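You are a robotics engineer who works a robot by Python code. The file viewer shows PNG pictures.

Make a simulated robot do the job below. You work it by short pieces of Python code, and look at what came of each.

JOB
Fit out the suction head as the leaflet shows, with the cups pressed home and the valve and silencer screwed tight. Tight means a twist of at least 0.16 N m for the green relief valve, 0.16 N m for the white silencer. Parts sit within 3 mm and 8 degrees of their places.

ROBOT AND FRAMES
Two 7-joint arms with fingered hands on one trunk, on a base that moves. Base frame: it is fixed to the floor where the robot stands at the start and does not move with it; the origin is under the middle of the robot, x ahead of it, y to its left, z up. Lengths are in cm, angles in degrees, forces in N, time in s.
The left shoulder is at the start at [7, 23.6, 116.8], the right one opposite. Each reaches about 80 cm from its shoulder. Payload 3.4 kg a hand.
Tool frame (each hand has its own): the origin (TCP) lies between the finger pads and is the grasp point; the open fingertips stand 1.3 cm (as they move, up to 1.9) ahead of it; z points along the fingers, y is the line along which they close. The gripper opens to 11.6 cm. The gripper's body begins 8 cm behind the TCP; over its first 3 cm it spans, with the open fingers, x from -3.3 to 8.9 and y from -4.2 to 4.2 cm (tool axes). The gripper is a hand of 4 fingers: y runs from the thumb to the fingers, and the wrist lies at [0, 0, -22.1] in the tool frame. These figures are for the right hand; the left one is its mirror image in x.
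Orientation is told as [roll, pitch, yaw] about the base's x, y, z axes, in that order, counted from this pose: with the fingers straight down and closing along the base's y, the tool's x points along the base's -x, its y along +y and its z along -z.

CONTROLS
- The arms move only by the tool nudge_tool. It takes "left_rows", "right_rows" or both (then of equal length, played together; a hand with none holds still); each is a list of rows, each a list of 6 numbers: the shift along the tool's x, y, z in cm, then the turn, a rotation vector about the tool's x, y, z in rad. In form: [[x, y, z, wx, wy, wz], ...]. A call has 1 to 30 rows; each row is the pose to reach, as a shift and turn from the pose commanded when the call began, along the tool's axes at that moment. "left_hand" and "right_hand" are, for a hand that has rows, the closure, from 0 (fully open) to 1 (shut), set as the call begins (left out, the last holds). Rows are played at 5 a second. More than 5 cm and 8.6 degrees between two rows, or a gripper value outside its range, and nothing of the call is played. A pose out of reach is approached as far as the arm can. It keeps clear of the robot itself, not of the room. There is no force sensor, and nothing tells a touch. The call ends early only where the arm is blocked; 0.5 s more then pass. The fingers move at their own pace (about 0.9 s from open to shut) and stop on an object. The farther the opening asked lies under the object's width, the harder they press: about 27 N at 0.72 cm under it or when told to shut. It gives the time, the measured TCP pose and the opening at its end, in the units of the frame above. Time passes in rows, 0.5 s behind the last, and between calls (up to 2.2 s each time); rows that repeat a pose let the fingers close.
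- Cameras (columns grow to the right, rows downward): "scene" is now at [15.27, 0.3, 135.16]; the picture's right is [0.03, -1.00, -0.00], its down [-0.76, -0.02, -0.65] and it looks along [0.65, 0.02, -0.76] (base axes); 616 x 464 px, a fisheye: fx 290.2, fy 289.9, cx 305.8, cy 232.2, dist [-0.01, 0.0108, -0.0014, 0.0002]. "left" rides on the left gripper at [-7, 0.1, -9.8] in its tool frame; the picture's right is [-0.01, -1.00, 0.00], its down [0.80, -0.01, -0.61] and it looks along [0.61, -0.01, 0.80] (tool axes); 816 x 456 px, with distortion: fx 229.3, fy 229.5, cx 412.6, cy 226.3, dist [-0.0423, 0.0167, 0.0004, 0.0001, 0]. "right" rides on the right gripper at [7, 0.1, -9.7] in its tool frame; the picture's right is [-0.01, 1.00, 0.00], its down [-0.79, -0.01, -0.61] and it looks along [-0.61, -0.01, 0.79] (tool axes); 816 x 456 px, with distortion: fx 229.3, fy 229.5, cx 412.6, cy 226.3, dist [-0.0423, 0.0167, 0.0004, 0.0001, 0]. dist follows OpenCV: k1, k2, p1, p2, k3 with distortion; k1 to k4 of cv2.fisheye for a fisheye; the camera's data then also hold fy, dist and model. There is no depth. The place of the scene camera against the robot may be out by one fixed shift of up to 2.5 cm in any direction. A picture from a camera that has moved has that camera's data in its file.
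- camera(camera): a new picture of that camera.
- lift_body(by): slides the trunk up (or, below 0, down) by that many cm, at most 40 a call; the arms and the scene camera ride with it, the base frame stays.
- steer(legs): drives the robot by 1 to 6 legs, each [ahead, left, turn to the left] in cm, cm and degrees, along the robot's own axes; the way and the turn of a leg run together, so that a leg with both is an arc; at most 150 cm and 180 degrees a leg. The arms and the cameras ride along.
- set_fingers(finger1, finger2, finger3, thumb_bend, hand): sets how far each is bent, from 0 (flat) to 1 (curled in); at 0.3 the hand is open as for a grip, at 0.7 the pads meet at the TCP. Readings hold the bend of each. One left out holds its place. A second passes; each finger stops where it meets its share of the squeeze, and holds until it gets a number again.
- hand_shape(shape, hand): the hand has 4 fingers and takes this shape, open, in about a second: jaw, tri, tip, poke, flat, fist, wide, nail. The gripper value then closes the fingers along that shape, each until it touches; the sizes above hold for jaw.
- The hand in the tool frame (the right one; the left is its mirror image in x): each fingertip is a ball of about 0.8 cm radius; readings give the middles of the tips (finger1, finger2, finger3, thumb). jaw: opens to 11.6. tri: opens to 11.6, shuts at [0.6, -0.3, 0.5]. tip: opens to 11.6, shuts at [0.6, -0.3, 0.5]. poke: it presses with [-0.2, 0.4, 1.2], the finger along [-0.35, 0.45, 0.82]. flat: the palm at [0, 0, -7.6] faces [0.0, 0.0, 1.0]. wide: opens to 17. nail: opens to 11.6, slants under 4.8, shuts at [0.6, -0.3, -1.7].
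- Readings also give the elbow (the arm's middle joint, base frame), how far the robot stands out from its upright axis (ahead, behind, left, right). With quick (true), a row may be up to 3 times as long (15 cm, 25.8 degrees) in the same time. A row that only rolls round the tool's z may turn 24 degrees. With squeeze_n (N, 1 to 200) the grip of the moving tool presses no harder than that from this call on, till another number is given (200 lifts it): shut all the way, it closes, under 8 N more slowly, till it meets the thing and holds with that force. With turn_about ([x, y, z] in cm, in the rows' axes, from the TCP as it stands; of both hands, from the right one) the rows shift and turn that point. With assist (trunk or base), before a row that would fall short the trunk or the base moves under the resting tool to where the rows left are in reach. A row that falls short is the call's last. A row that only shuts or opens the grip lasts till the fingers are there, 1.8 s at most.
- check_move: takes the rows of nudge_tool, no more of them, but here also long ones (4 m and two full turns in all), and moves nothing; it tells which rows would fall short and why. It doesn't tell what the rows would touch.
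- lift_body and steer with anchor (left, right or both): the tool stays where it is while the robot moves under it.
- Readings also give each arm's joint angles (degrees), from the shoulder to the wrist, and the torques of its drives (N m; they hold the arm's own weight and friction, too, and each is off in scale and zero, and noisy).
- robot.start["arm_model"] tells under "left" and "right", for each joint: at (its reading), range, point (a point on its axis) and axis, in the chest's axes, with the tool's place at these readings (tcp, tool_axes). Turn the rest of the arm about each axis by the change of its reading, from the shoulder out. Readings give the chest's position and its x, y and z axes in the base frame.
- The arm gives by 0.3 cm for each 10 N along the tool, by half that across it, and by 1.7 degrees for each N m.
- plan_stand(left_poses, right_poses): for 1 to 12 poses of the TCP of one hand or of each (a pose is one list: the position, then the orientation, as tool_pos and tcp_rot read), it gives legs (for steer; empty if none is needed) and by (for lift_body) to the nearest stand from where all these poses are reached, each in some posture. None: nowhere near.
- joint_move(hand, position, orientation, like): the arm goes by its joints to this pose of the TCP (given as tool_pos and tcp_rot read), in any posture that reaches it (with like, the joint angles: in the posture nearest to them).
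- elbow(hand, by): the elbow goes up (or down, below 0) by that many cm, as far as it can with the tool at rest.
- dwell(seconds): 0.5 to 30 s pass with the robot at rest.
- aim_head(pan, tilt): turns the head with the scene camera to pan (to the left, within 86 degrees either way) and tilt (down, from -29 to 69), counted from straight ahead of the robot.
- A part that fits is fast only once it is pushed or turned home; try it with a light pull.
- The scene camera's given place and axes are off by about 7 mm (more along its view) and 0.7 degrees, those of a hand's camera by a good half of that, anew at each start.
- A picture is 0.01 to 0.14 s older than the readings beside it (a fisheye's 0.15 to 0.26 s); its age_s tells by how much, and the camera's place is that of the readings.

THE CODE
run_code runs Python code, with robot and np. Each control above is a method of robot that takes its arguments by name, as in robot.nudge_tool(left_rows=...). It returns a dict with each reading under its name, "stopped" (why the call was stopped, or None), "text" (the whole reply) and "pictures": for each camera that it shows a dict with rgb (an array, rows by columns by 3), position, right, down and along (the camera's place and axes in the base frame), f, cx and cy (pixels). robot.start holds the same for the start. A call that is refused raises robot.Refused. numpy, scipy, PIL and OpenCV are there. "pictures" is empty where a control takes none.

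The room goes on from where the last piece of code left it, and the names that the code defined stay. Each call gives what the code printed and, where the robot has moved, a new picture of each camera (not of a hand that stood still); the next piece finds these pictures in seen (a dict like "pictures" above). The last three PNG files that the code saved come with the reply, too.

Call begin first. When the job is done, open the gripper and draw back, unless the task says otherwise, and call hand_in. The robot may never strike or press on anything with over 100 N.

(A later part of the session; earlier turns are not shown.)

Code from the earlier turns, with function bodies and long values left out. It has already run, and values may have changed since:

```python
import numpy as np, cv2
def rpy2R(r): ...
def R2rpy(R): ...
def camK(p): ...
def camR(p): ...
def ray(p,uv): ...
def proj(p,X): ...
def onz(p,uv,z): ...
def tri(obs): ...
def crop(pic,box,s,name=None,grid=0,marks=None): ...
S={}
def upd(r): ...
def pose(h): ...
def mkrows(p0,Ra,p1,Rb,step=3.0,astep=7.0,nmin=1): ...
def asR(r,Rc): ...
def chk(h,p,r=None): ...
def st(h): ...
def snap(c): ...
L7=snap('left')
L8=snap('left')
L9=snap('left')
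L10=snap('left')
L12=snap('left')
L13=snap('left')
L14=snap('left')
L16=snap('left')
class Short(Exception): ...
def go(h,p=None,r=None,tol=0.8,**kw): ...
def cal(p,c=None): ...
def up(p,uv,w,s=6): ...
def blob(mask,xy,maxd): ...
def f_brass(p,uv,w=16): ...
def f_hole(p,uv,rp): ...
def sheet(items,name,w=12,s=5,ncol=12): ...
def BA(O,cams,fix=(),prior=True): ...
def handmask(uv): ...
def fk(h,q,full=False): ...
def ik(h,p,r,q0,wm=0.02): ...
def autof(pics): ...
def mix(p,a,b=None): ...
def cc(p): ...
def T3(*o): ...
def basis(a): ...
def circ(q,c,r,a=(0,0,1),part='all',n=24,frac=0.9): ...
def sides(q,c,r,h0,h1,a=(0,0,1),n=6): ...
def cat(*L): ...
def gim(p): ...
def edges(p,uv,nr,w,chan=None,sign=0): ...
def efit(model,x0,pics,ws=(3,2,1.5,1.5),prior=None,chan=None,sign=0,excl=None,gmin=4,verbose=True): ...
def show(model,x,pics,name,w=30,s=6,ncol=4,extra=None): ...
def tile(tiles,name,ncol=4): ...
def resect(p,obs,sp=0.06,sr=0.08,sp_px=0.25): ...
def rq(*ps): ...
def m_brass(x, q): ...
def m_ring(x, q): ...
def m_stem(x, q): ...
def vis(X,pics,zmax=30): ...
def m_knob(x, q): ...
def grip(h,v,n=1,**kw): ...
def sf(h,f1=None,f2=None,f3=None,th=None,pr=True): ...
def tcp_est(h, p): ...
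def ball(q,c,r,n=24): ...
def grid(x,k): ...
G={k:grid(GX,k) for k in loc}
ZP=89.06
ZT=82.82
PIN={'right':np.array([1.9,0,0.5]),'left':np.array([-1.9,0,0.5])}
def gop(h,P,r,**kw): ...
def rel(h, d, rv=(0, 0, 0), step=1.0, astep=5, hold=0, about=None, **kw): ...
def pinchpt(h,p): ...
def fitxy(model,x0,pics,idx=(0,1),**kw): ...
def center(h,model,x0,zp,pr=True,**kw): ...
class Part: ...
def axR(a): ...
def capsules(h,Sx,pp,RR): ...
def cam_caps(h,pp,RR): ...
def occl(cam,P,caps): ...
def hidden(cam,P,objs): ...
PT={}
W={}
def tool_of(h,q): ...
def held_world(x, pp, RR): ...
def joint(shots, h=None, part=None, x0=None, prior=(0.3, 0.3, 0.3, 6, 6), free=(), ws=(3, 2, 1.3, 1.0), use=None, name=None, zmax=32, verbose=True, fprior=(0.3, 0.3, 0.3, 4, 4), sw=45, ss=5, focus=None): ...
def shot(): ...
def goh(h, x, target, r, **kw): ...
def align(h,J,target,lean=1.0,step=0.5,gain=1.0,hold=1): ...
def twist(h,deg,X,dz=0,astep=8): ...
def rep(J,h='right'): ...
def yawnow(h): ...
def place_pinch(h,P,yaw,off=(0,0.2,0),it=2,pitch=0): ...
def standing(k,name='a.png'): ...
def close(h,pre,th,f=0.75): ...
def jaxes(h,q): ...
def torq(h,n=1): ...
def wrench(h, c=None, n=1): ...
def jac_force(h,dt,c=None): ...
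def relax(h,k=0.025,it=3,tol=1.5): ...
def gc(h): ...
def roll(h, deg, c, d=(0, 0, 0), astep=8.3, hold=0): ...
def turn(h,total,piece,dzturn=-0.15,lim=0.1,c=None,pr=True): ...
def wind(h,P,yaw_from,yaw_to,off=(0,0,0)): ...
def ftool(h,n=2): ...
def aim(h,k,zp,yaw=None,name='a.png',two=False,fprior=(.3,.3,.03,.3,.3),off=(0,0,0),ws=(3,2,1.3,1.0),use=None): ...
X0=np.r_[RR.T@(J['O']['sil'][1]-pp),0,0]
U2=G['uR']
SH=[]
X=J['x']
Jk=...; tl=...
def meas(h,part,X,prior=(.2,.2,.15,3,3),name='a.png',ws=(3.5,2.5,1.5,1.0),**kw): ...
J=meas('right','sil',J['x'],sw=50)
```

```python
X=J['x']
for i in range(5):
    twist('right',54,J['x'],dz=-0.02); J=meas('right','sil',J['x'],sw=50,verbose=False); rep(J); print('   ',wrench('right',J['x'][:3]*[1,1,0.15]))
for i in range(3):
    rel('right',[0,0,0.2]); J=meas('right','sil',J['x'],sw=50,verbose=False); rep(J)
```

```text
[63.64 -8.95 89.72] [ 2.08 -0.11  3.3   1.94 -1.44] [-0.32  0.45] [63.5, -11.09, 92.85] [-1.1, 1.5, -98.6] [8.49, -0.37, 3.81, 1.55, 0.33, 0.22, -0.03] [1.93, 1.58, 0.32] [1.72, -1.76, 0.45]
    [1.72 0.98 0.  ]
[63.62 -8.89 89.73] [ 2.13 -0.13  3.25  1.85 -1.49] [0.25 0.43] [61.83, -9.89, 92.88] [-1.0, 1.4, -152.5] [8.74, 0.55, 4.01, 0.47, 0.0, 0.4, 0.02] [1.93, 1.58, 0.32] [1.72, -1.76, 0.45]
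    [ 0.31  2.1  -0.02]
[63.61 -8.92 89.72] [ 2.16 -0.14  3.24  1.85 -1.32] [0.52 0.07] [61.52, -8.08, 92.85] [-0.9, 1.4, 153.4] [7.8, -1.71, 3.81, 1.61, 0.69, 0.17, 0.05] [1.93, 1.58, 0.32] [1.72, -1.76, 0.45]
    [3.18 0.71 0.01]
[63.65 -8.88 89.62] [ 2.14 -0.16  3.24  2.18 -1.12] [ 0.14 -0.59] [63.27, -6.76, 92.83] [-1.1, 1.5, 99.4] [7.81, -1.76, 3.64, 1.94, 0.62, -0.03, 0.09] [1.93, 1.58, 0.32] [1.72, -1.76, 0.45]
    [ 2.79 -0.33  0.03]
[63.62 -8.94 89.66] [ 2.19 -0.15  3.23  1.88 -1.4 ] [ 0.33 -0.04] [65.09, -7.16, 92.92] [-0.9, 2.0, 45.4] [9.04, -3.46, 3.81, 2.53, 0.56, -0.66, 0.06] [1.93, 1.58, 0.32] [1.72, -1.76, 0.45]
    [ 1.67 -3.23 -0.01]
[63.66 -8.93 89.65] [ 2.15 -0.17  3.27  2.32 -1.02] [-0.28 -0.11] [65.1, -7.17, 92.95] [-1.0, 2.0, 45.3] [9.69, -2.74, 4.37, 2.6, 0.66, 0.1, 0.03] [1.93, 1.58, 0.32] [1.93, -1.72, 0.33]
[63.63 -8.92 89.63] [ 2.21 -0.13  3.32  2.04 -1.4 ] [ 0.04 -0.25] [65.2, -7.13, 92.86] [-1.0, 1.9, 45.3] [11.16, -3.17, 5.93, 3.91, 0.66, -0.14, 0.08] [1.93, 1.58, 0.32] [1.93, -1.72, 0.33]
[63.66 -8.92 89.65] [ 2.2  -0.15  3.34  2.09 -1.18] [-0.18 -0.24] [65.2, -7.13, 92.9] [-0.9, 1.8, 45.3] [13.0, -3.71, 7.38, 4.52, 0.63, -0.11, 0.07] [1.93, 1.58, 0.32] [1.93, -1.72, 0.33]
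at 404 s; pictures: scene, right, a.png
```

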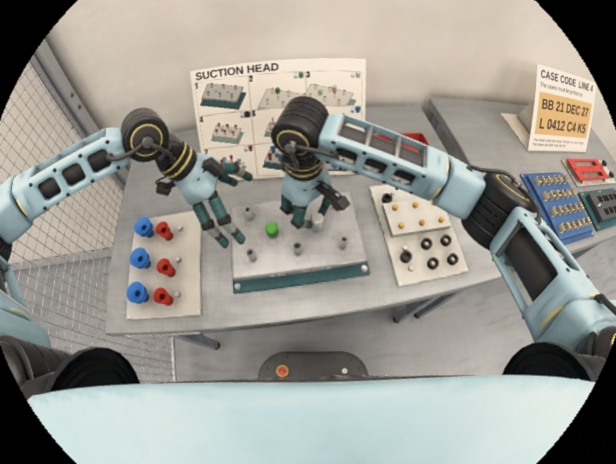

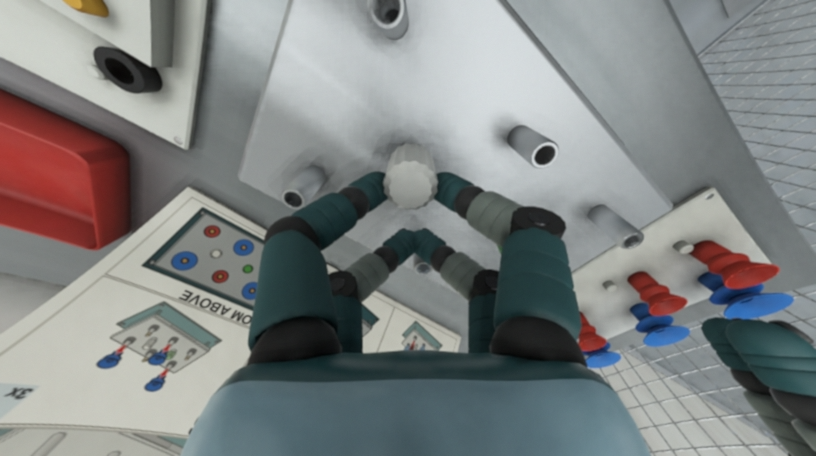

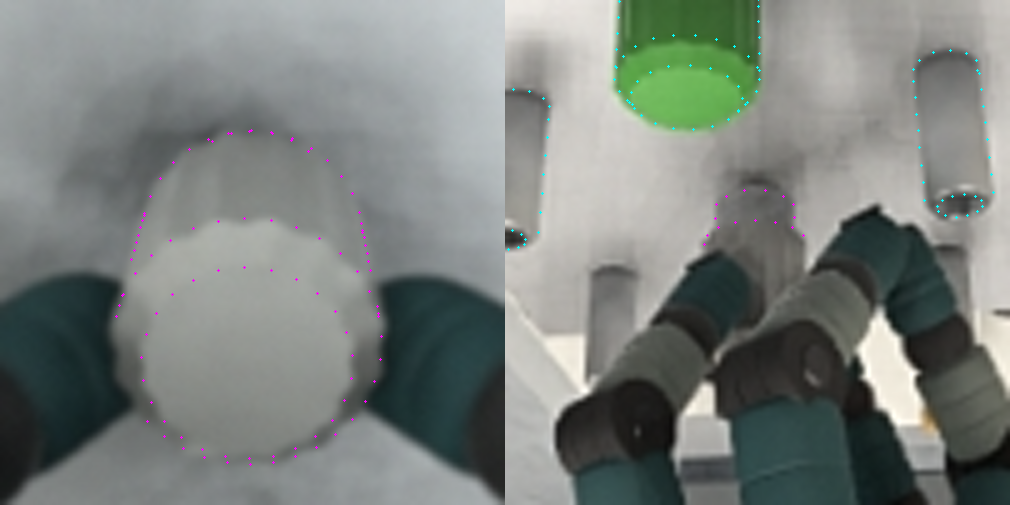

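```python
rel('right',[0,0,-0.15]); grip('right',0.72,n=3); W['sil']=('sil',[*U2,89.64]); J=standing('sil')
yaw=45
for cyc in range(4):
    wind('right',[*U2,W['sil'][1][2]+2.9],yaw,318)
    grip('right',1.0,n=3); print(relax('right'))
    d,Ms=turn('right',300,30,pr=False,lim=0.12); yaw=318-d; print(d,np.array(Ms),S['right_tcp_rot'],wrench('right'))
    if d<299 or abs(Ms[-1])>0.12: break
    grip('right',0.72,n=3); J=standing('sil')
```

```text
0.72 w 3.29 [0.59, 0.59, 0.59, 0.58] [[1.89, 2.37, 0.51], [-1.92, 2.39, 0.43], [-1.94, -2.37, 0.43], [1.85, -2.41, 0.54]]
sil [63.67 -8.93 89.64] lean [-0.07 -0.31] sd [0.02 0.01 0.03 0.3  0.24]
1.0 w 1.8 [0.62, 0.7, 0.7, 0.6] [[1.92, 1.88, 0.53], [-1.9, 0.89, 0.37], [-1.99, -0.69, 0.48], [1.88, -2.21, 0.49]]
[ 0.45  0.3  -0.02]
300.0 [ 0.03  0.04  0.05  0.02 -0.    0.01  0.01  0.02  0.04  0.03] [-0.4, 0.0, 18.2] [ 2.33 -4.01  0.03]
0.72 w 3.29 [0.59, 0.59, 0.59, 0.58] [[1.9, 2.48, 0.47], [-1.9, 2.36, 0.53], [-1.94, -2.41, 0.42], [1.96, -2.5, 0.45]]
sil [63.61 -8.93 89.52] lean [ 0.61 -0.36] sd [0.02 0.01 0.02 0.24 0.24]
1.0 w 1.56 [0.64, 0.71, 0.71, 0.62] [[1.9, 1.69, 0.39], [-1.82, 0.48, 0.43], [-1.89, -0.56, 0.44], [1.89, -1.84, 0.4]]
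[-0.36  0.04  0.01]
300.0 [0.04 0.04 0.02 0.02 0.02 0.02 0.03 0.03 0.   0.04] [0.2, -0.1, 18.3] [-0.01  3.5   0.04]
0.72 w 3.22 [0.59, 0.59, 0.59, 0.59] [[1.93, 2.53, 0.48], [-1.93, 2.4, 0.56], [-1.93, -2.36, 0.47], [1.97, -2.42, 0.5]]
sil [63.67 -8.94 89.4 ] lean [-0.11 -0.08] sd [0.01 0.01 0.02 0.23 0.2 ]
1.0 w 1.34 [0.62, 0.71, 0.71, 0.63] [[1.92, 1.91, 0.4], [-1.82, 0.73, 0.41], [-1.85, -0.57, 0.51], [1.87, -1.75, 0.51]]
[-0.94 -0.68 -0.01]
300.0 [0.04 0.03 0.02 0.04 0.03 0.04 0.04 0.04 0.03 0.04] [0.4, -0.4, 18.3] [-0.61 -0.96  0.04]
0.72 w 3.39 [0.59, 0.59, 0.59, 0.58] [[1.91, 2.44, 0.46], [-1.79, 2.42, 0.37], [-1.95, -2.38, 0.38], [1.93, -2.43, 0.39]]
sil [63.63 -8.94 89.27] lean [ 0.21 -0.2 ] sd [0.02 0.01 0.02 0.26 0.22]
1.0 w 1.42 [0.62, 0.71, 0.71, 0.63] [[1.94, 2.05, 0.44], [-1.93, 0.65, 0.37], [-1.96, -0.48, 0.44], [1.89, -1.73, 0.38]]
[ 0.34 -0.13  0.  ]
270.0 [ 0.04  0.05  0.03 -0.04  0.03  0.01 -0.01  0.03  0.28] [-0.2, 0.0, 48.6] [-0.12 -0.02  0.28]
at 510 s; pictures: scene, right, a.png
```

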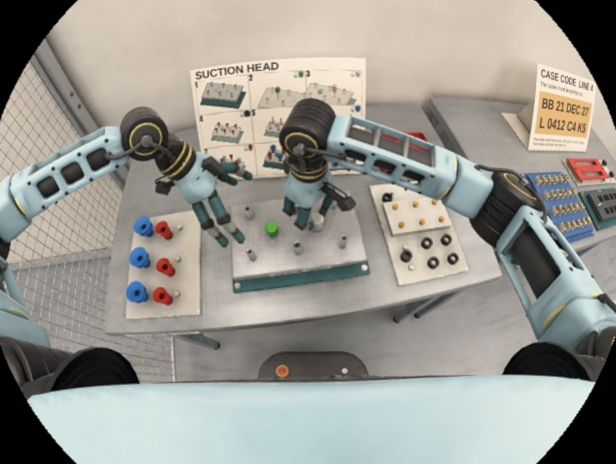

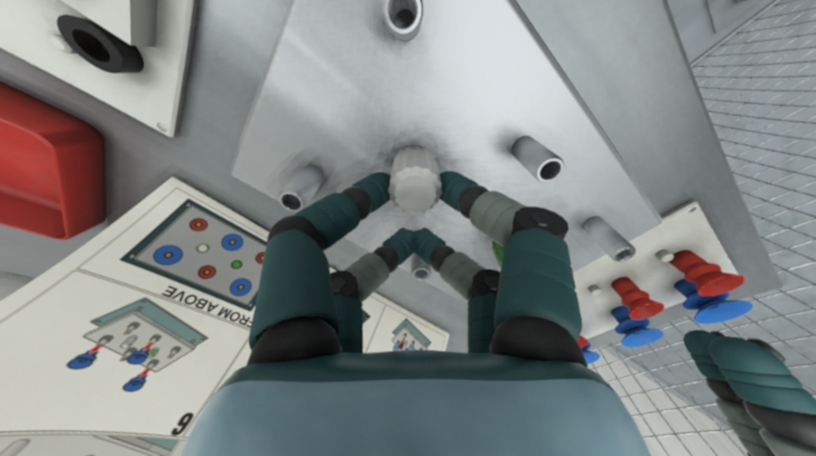

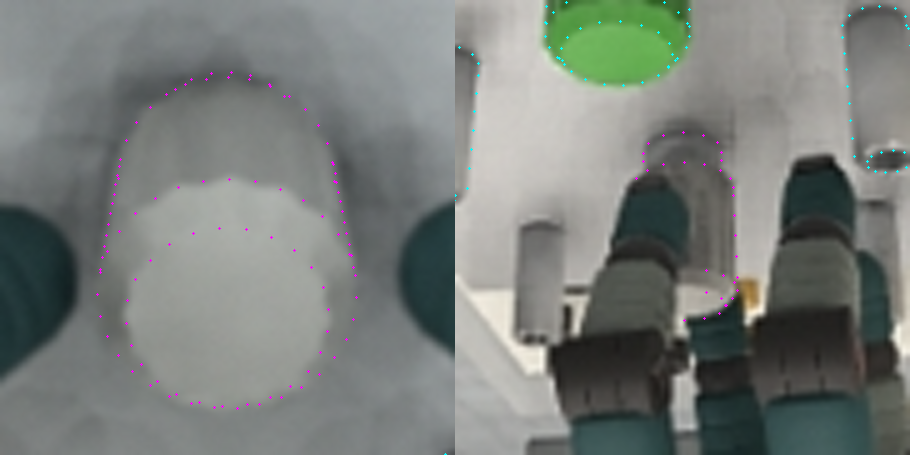

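```python
print(wrench('right',gc('right'),n=3))
roll('right',4,gc('right')); print(wrench('right',gc('right'),n=3),S['right_joint torques'])
grip('right',0.72,n=3); print(wrench('right'))
rel('right',[0,0,5],step=1.0)
gop('right',[63,-17,100],[0,0,110])
J=standing('sil')
```

```text
[-0.27 -0.23  0.24]
[-1.63 -0.11  0.27] [14.64, -2.11, 8.34, 2.84, -0.42, -0.22, 0.24]
0.72 w 3.42 [0.59, 0.59, 0.59, 0.58] [[1.94, 2.5, 0.51], [-1.84, 2.39, 0.44], [-1.91, -2.44, 0.38], [1.92, -2.54, 0.33]]
[-0.19  0.06 -0.03]
right t 518.8 pos [62.38, -15.07, 100.56] rot [-0.1, 0.2, 110.1] w 3.42 q [75.4, 30.2, -75.7, 110.9, -99.9, 100.8, 58.2]
sil [63.64 -8.91 89.12] lean [-0.07 -0.03] sd [0.02 0.03 0.02 0.38 0.48]
at 519 s; pictures: scene, right, a.png
```

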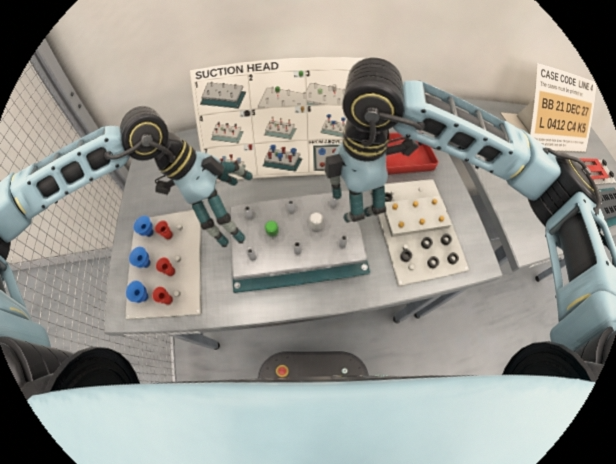

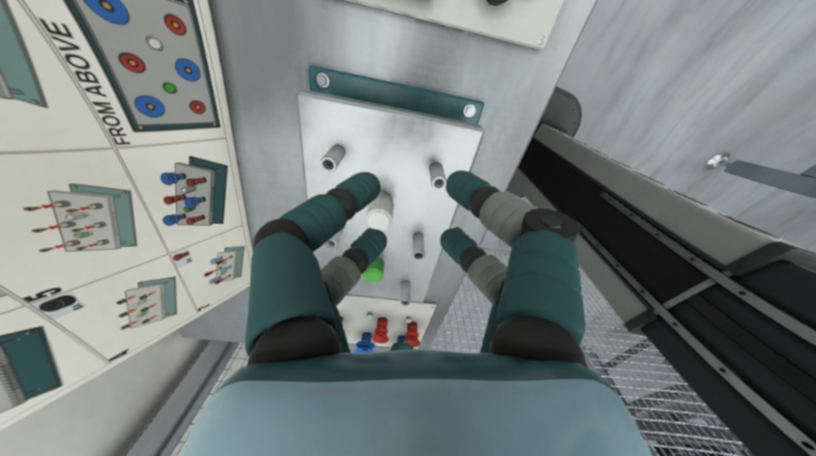

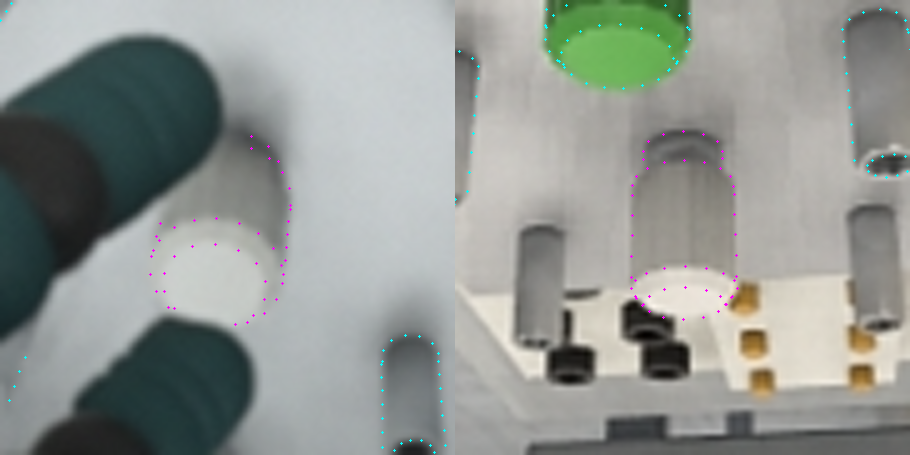

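```python
W['sil']=('sil',[*U2,89.12])
for k,c0 in dict(rBM=(62.56,-34.89),rBR=(63.39,-40.35),rL=(59.42,-29.16),rFR=(58.45,-41.1),rFM=(57.6,-35.64),rFar=(75.0,-26.75)).items():
    pics=vis(np.r_[c0,84],rq(L7,L8,L9,L10,L12,L13,L14,L16),45)
    x=fitxy(m_ring,[*c0,84.22,1.29,.73,1.4],pics); W[k]=('ring',[x[0],x[1],ZT])
def m_peg(x,q): return m_brass(x,q)
print('peg',T3((L7,(447.5,238)),(L8,(399,170.5)),(L9,(481,223))),T3((L7,(477,268)),(L8,(438.5,195))))
TILT=20
def Rtool(h,yaw,tilt):
    # lean the hand so that the idle pair rises
    return rpy2R([0,-tilt if h=='right' else tilt,yaw])
R=Rtool('right',188.6,TILT); print(R[:,0],R[:,2], R@np.array([-3.8,0,0]))
grip('right',0.69,n=2)
gop('right',[60,-38,97],Rtool('right',170,10))
gop('right',[*W['rFR'][1][:2],87.5],R,hold=1)
d,rv,J=aim('right','rFR',85.5)
```

```text
fit [ 62.57 -34.89] n 480 of 480 med 0.12
fit [ 63.39 -40.34] n 240 of 240 med 0.13
fit [ 59.41 -29.17] n 295 of 300 med 0.13
fit [ 58.43 -41.1 ] n 180 of 180 med 0.13
fit [ 57.62 -35.62] n 360 of 360 med 0.13
fit [ 75.03 -26.78] n 472 of 480 med 0.13
peg (array([ 61.78, -29.48,  83.58]), [0.8, 0.2, 0.7]) (array([ 56.81, -30.22,  83.44]), [0.3, 0.3])
[ 0.93  0.14 -0.34] [-0.34 -0.05 -0.94] [-3.53 -0.53  1.3 ]
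0.69 w 3.64 [0.58, 0.58, 0.58, 0.57] [[1.88, 2.6, 0.5], [-1.89, 2.51, 0.41], [-1.91, -2.61, 0.4], [1.8, -2.62, 0.37]]
right t 521.8 pos [58.31, -37.95, 97.54] rot [-0.3, -9.9, 170.0] w 3.66 q [65.8, 74.4, -70.9, 120.1, -89.5, 94.8, -34.8]
right t 524.0 pos [56.84, -40.97, 88.51] rot [0.0, -20.1, -171.5] w 3.66 q [61.7, 68.5, -81.6, 108.2, -95.1, 93.3, -58.5]
rFR [ 58.4  -41.09  82.81] err [ 0.09 -0.33 -2.06] tool [0.74 0.34 1.93] rpy [   0.06  -20.07 -171.58]
at 524 s; pictures: scene, right, a.png
```

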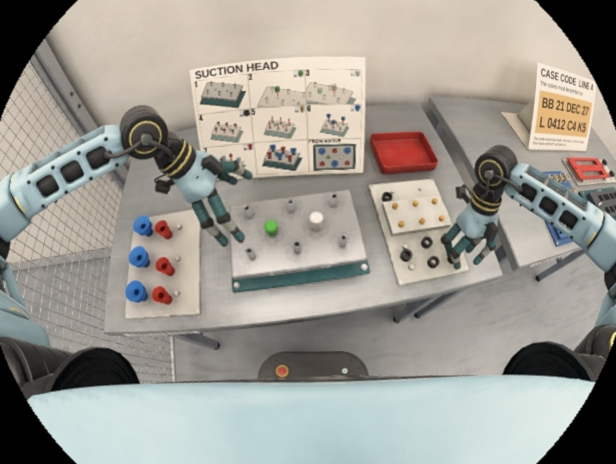

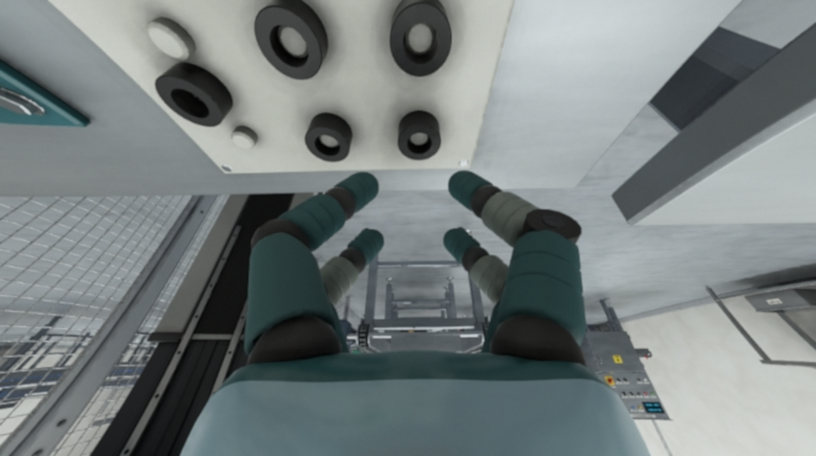

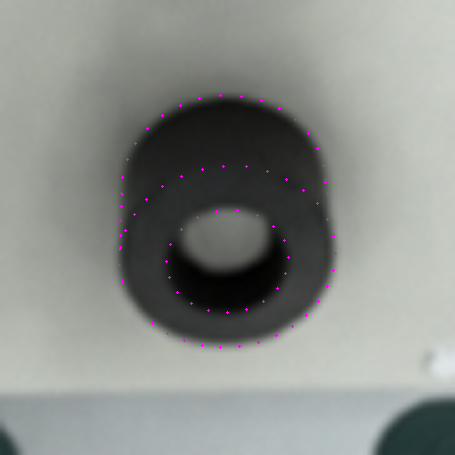

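```python
PIN['right']=np.array([1.88,0,0.43])
def descend(h,k,zp,zmid,**kw):
    d,rv,J=aim(h,k,zmid,**kw); rel(h,d,hold=1)
    d,rv,J=aim(h,k,zp,**kw); rel(h,d,step=0.5,hold=1)
    for i in range(3):
        d,rv,J=aim(h,k,zp,**kw)
        if np.linalg.norm(d[:2])<0.06 and abs(d[2])<0.08: break
        if i<2: rel(h,d,hold=1)
    return J
def inhand0(h,J,k):
    pp,RR=tool_of(h,J['Q'][0]); a=RR.T@np.array([0,0,1.]); return np.r_[RR.T@(J['O'][k][1]-pp),np.degrees(np.arctan2(a[0],-a[2])),np.degrees(np.arctan2(a[1],-a[2]))]
J=descend('right','rFR',83.88,85.3); X0=inhand0('right',J,'rFR'); print(X0,wrench('right'))
grip('right',0.83,n=4,squeeze_n=10); print(wrench('right'))
rel('right',[0,0,2],step=0.4); del W['rFR']
J=joint([{'right':snap('right')}],'right','ring',X0,prior=(.1,.2,.1,4,4),name='a.png'); print(S['right_fingertips'])
```

```text
rFR [ 58.4  -41.09  82.81] err [ 0.08 -0.33 -2.34] tool [0.83 0.34 2.18] rpy [   0.07  -20.07 -171.59]
rFR [ 58.4  -41.09  82.81] err [-0.08  0.04 -1.53] tool [ 0.46 -0.05  1.47] rpy [  -0.05  -20.09 -171.55]
rFR [ 58.38 -41.09  82.81] err [ 0.04  0.2  -0.03] tool [ 0.07 -0.19  0.  ] rpy [  -0.03  -20.2  -171.57]
rFR [ 58.42 -41.07  82.81] err [-0.04  0.02 -0.03] tool [-0.02 -0.03  0.03] rpy [   0.12  -20.11 -171.6 ]
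[  2.23  -0.03   1.47 -20.11   0.12] [ 0.43 -0.55 -0.02]
0.83 w 2.24 [0.62, 0.68, 0.69, 0.62] [[1.93, 1.9, 0.47], [-1.89, 1.29, 0.16], [-1.88, -1.18, 0.24], [1.84, -1.82, 0.39]]
[ 0.99  0.18 -0.04]
held [  2.19  -0.03   1.53 -21.55  -0.07] sd [0.02 0.01 0.04 0.42 0.45] n [72] world [ 58.23 -41.13  84.85] lean [-1.46 -0.14]
[[1.84, 1.96, 0.56], [-1.96, 1.51, 0.2], [-1.91, -1.29, 0.31], [1.84, -1.82, 0.39]]
at 530 s; pictures: scene, right, a.png
```

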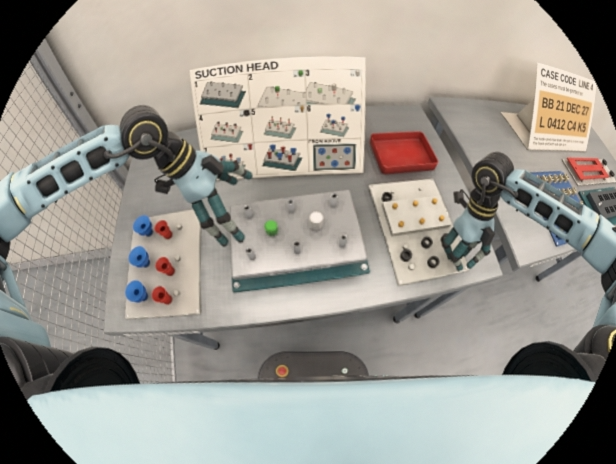

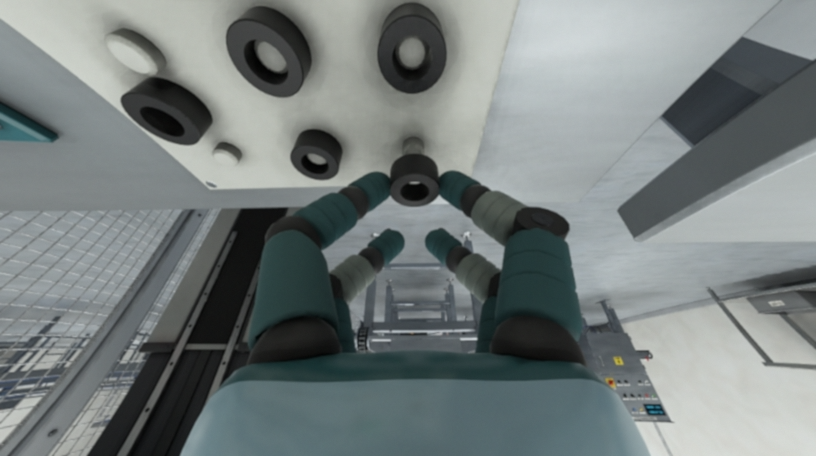

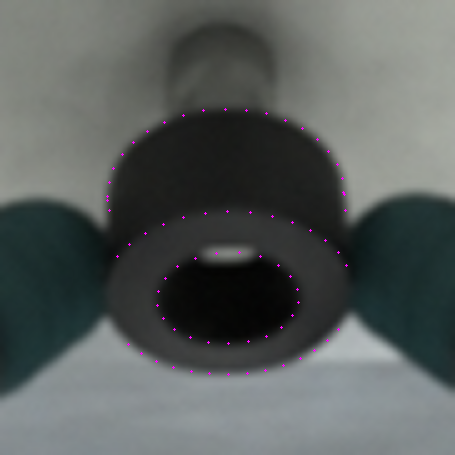

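```python
def viewer(k,dy=12,z=98.5,dx=0.0): go('left',[G[k][0]+dx,G[k][1]+dy,z],[0,25,90],show=False)
X=J['x']; k='sFR'
rel('right',[0,0,11],step=2.5)
viewer(k)
goh('right',X,[60,-26,97],Rtool('right',110,TILT))
goh('right',X,[*G[k],95.5],Rtool('right',50,TILT))
goh('right',X,[*G[k],93.4],Rtool('right',50,TILT),hold=1)
J=meas('right','ring',X,prior=(.15,.15,.15,3,3))
```

```text
right t 535.6 pos [59.21, -24.63, 99.05] rot [0.0, -20.3, 110.2] w 2.11 q [67.1, 63.6, -71.5, 122.4, -83.5, 81.2, 36.1]
right t 538.1 pos [60.88, -12.91, 97.41] rot [-0.2, -20.0, 50.0] w 1.98 q [66.8, 41.5, -78.1, 128.1, -117.4, 81.0, 124.1]
right t 539.1 pos [60.53, -12.84, 95.74] rot [-0.2, -20.0, 50.0] w 2.13 q [64.9, 41.7, -79.7, 127.8, -120.3, 79.3, 124.0]
held [  2.21  -0.05   1.5  -21.91   0.4 ] sd [0.02 0.01 0.03 0.53 0.53] n [67, 7] world [ 59.49 -14.15  93.67] lean [0.62 2.11]
at 539 s; pictures: scene, right, left, a.png
```

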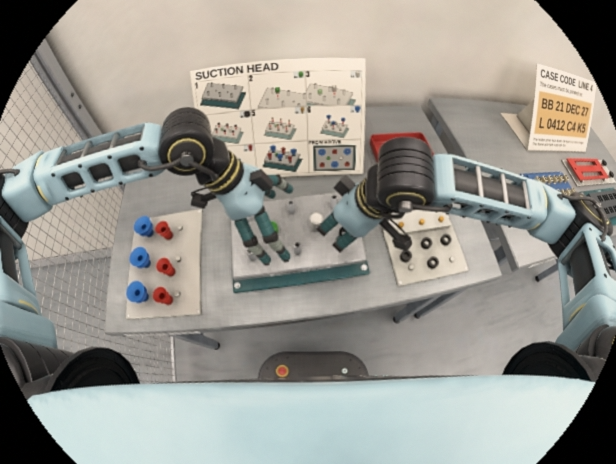

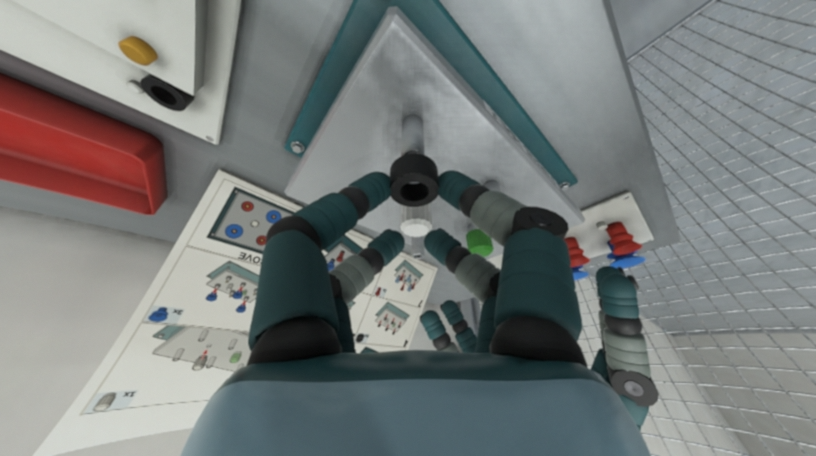

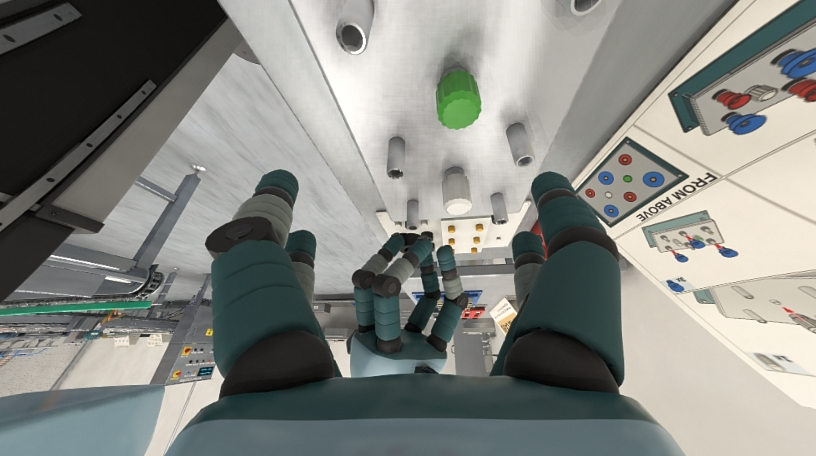

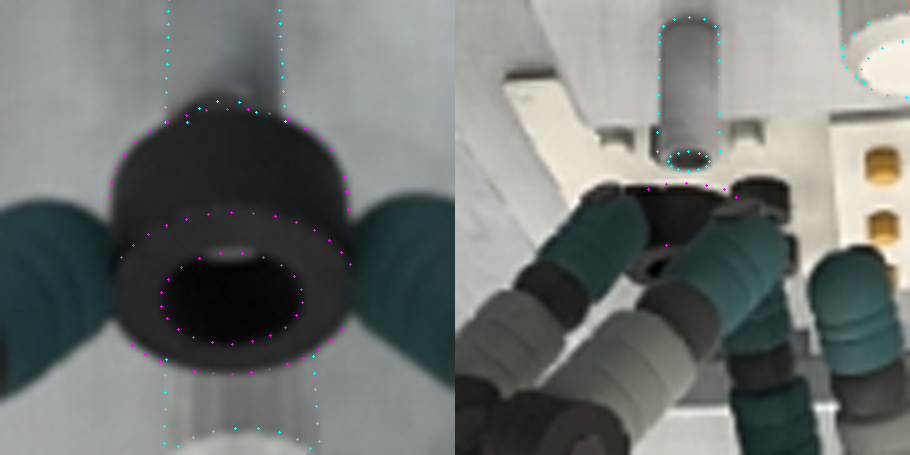

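```python
def viewer(k,dy=10.5,z=98.5,dx=0.0,pitch=55): go('left',[G[k][0]+dx,G[k][1]+dy,z],[0,pitch,90],show=False); print('left elbow',S['left_elbow'],S['left_joint angles'])
viewer(k)
J=meas('right','ring',J['x'],prior=(.15,.15,.15,3,3))
```

```text
left elbow [41.67, 38.47, 118.86] [71.9, 65.6, -94.2, 122.9, -61.9, 35.0, 31.2]
held [  2.21  -0.05   1.49 -21.25  -0.16] sd [0.01 0.01 0.02 0.46 0.49] n [70, 28] world [ 59.48 -14.15  93.68] lean [0.58 1.26]
at 541 s; pictures: scene, left, a.png
```

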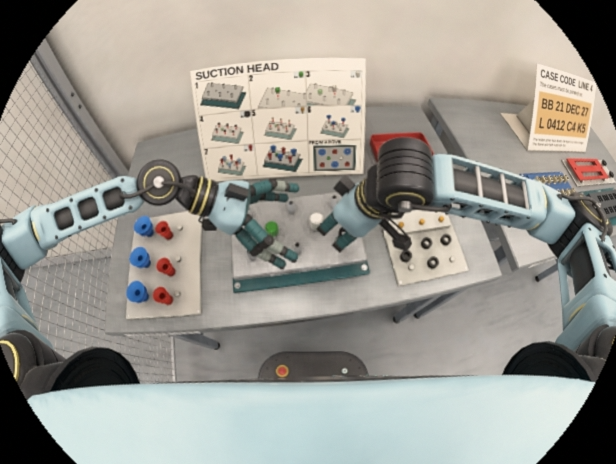

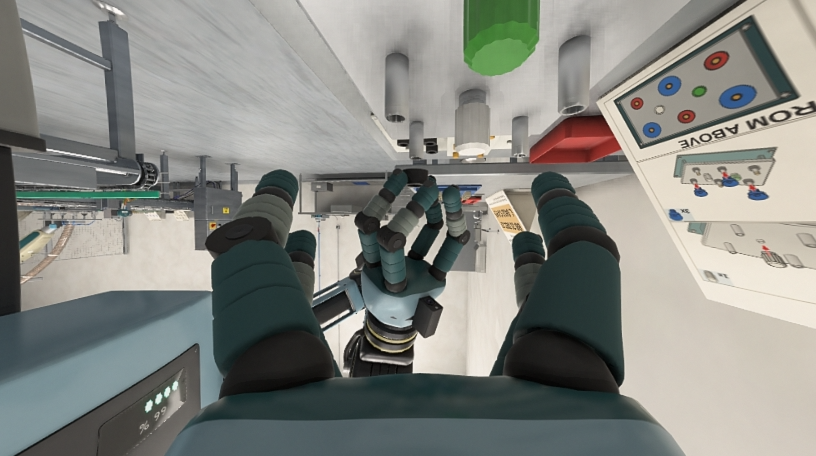

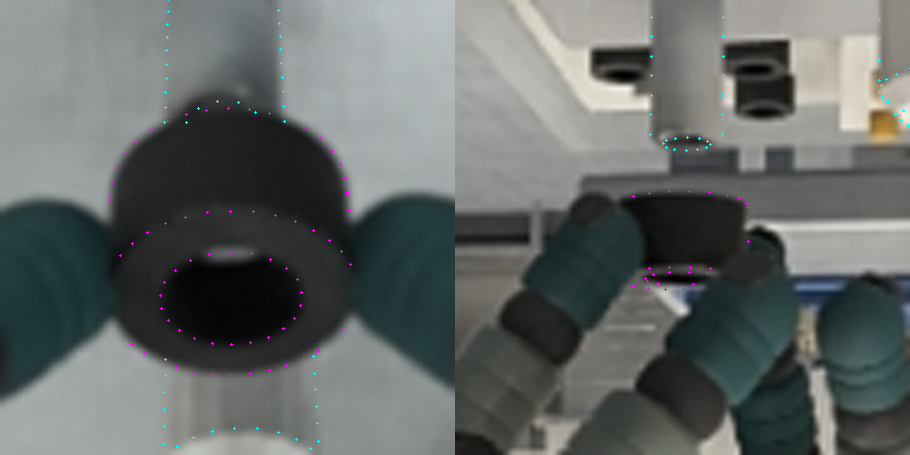

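```python
PT['stem']=Part([(0.7,0),(0.7,3.15),(0.58,3.4)],bore=0.46,skip=(1,2))
def stepto(h,part,J,xy,z,lean=1.0,**kw):
    align(h,J,[*xy,z],lean=lean,hold=0); J=meas(h,part,J['x'],verbose=False,**kw)
    print('z',round(J['c'][2],2),'err',J['c'][:2]-xy,'lean',np.degrees(J['a'][:2]),'x',J['x'],'F',wrench(h),'tq',S[h+'_joint torques'][:4]); return J
for z in (92.9,92.75): J=stepto('right','ring',J,G[k],z,prior=(.1,.1,.1,2,2))
for z in (92.4,92.1): J=stepto('right','ring',J,G[k],z,lean=0,prior=(.1,.1,.1,2,2))
```

```text
z 93.01 err [-0.15 -0.  ] lean [0.18 0.19] x [  2.22  -0.05   1.46 -21.52   0.3 ] F [-1.32 -1.15 -0.06] tq [8.38, 0.54, 5.26, 2.17]
z 92.71 err [-0.1  -0.02] lean [0.06 0.4 ] x [  2.21  -0.05   1.5  -21.61   0.25] F [-1.37 -1.15 -0.05] tq [8.44, 0.2, 5.16, 1.93]
z 92.37 err [-0.02  0.01] lean [0.18 1.  ] x [  2.21  -0.05   1.5  -22.03   0.63] F [-1.34 -1.25 -0.04] tq [8.48, -0.32, 5.24, 1.95]
z 92.07 err [ 0.09 -0.03] lean [0.28 0.13] x [  2.19  -0.05   1.53 -21.44   0.  ] F [-1.39 -1.22 -0.06] tq [8.46, -0.35, 5.24, 1.99]
at 544 s; pictures: scene, right, a.png
```

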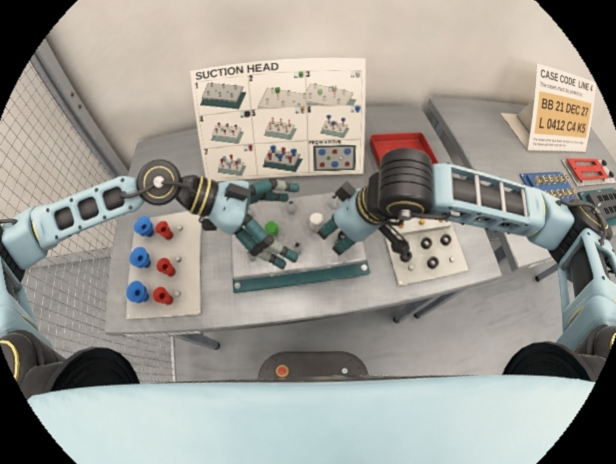

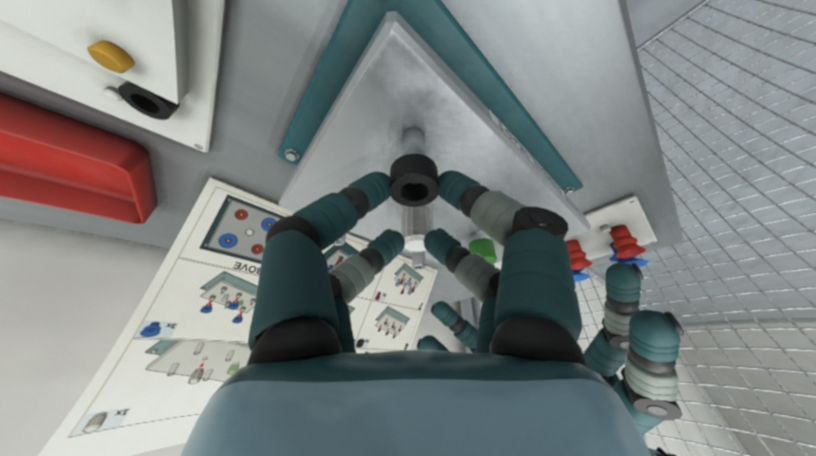

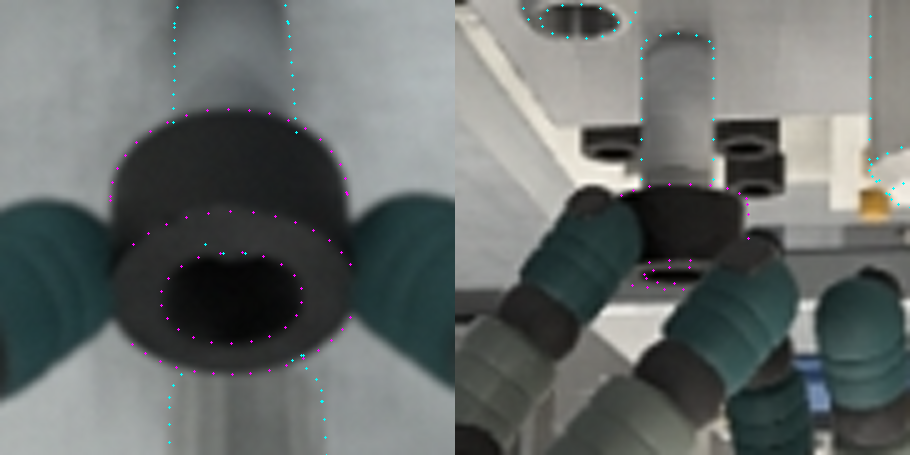

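```python
for z in (91.4,90.5,89.6,89.1): J=stepto('right','ring',J,G[k],z,lean=0,prior=(.1,.1,.1,2,2))
```

```text
z 91.5 err [0.03 0.07] lean [0.47 0.06] x [  2.2   -0.06   1.52 -21.56  -0.29] F [-1.13 -1.38 -0.02] tq [8.33, 0.42, 5.12, 2.3]
z 90.47 err [-0.05  0.01] lean [ 1.2  -0.34] x [  2.16  -0.11   1.46 -21.71  -1.22] F [ 1.06 -0.31  0.02] tq [7.38, -0.5, 4.14, 3.05]
z 89.65 err [-0.04  0.02] lean [1.41 0.76] x [  2.2   -0.12   1.47 -22.7   -0.62] F [ 0.73 -1.82 -0.05] tq [7.92, -0.18, 4.71, 3.07]
z 89.16 err [-0.05  0.01] lean [1.66 0.81] x [  2.2   -0.07   1.47 -22.91  -0.82] F [-0.59 -1.08 -0.  ] tq [7.97, -0.43, 4.88, 2.54]
at 548 s; pictures: scene, right, a.png
```

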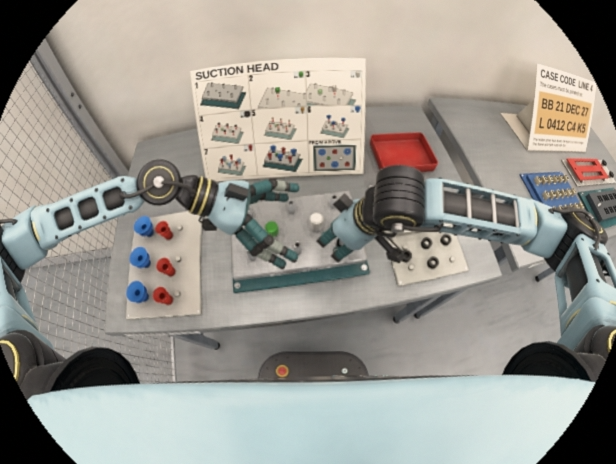

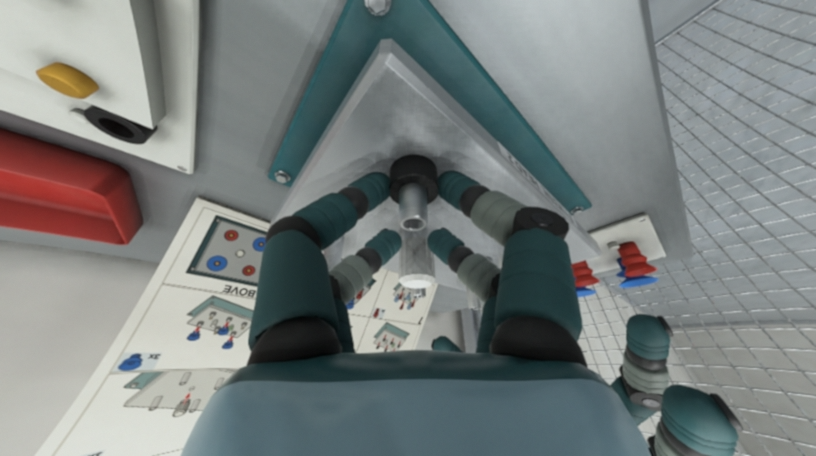

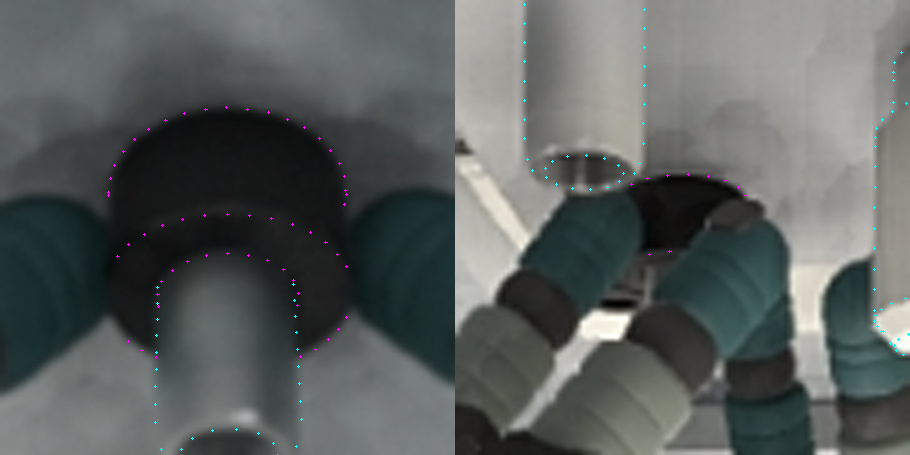

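```python
rel('right',[0,0,-0.2],hold=1); print(S['right_joint torques'])
grip('right',0.69,n=2); rel('right',[0,0,7],step=1.2)
W['r'+k]=('ring',[*G[k],ZP]); J=joint([shot()],free=['r'+k],name='b.png',fprior=(.1,.1,.2,1,1))
def pick_ring(kr,yaw=188.6,tilt=TILT,zp=83.88):
    R=Rtool('right',yaw,tilt); c=W[kr][1]
    gop('right',[60,-26,98],Rtool('right',115,tilt),show=False)
    gop('right',[c[0],c[1],93],R,show=False)
    gop('right',[c[0],c[1],87.5],R,hold=1,show=False)
    J=descend('right',kr,zp,85.4,name=None); X0=inhand0('right',J,kr)
    grip('right',0.83,n=4,squeeze_n=10)
    rel('right',[0,0,2],step=0.4); del W[kr]
    J=joint([{'right':snap('right')}],'right','ring',X0,prior=(.1,.2,.1,4,4),name='c.png'); print(J['x']-X0)
    return J['x']
def hover_ring(k,X,yaw=50,**kw):
    p,_=pose('right'); rel('right',[0,0,98-p[2]],step=2.5)
    viewer(k,**kw)
    goh('right',X,[60,-26,97],Rtool('right',110,TILT),show=False)
    goh('right',X,[*G[k],96],Rtool('right',yaw,TILT),show=False)
    goh('right',X,[*G[k],93.4],Rtool('right',yaw,TILT),hold=1)
    return meas('right','ring',X,prior=(.15,.15,.15,3,3))
X=pick_ring('rFM'); k='sBR'; J=hover_ring(k,X)
```

```text
[7.01, 0.5, 3.4, 2.16, 0.01, 0.18, -0.01]
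0.69 w 3.29 [0.6, 0.63, 0.63, 0.58] [[1.9, 2.22, 0.31], [-1.91, 1.92, 0.33], [-1.9, -1.85, 0.3], [1.86, -2.31, 0.33]]
rsFR [ 59.63 -14.09  89.02] lean [-0.28 -0.12] sd [0.01 0.02 0.01 0.5  0.58]
rFM [ 57.6  -35.63  82.81] err [ 0.12 -0.1  -2.24] tool [0.86 0.12 2.07] rpy [   0.01  -20.02 -171.58]
rFM [ 57.59 -35.62  82.8 ] err [-0.02  0.1  -1.54] tool [ 0.52 -0.11  1.45] rpy [  -0.    -20.05 -171.57]
rFM [ 57.57 -35.63  82.8 ] err [-0.04  0.13 -0.02] tool [-0.01 -0.13  0.03] rpy [  -0.15  -19.93 -171.52]
rFM [ 57.58 -35.62  82.79] err [ 0.03 -0.06 -0.01] tool [0.03 0.06 0.  ] rpy [  -0.11  -19.9  -171.62]
rFM [ 57.57 -35.63  82.8 ] err [-0.01 -0.07 -0.01] tool [-0.01  0.06  0.02] rpy [  -0.14  -19.91 -171.59]
0.83 w 2.25 [0.62, 0.68, 0.68, 0.62] [[1.89, 1.92, 0.45], [-1.95, 1.15, 0.24], [-1.97, -1.37, 0.15], [1.9, -1.89, 0.38]]
held [  2.17  -0.09   1.49 -21.3    0.74] sd [0.02 0.01 0.03 0.41 0.48] n [73] world [ 57.41 -35.48  84.61] lean [-1.27 -0.95]
[-0.06 -0.15  0.02 -1.39  0.88]
left elbow [45.64, 35.68, 117.93] [72.9, 55.1, -89.5, 99.9, -50.0, 46.2, 18.9]
right t 574.3 pos [69.91, -11.53, 95.47] rot [0.0, -20.2, 50.0] w 2.16 q [69.9, 33.4, -80.2, 105.4, -113.8, 74.1, 111.2]
held [  2.21  -0.09   1.39 -21.91  -0.41] sd [0.01 0.01 0.02 0.47 0.5 ] n [71, 28] world [ 68.9  -12.83  93.38] lean [1.37 1.24]
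at 574 s; pictures: scene, right, left, b.png, c.png, a.png
```

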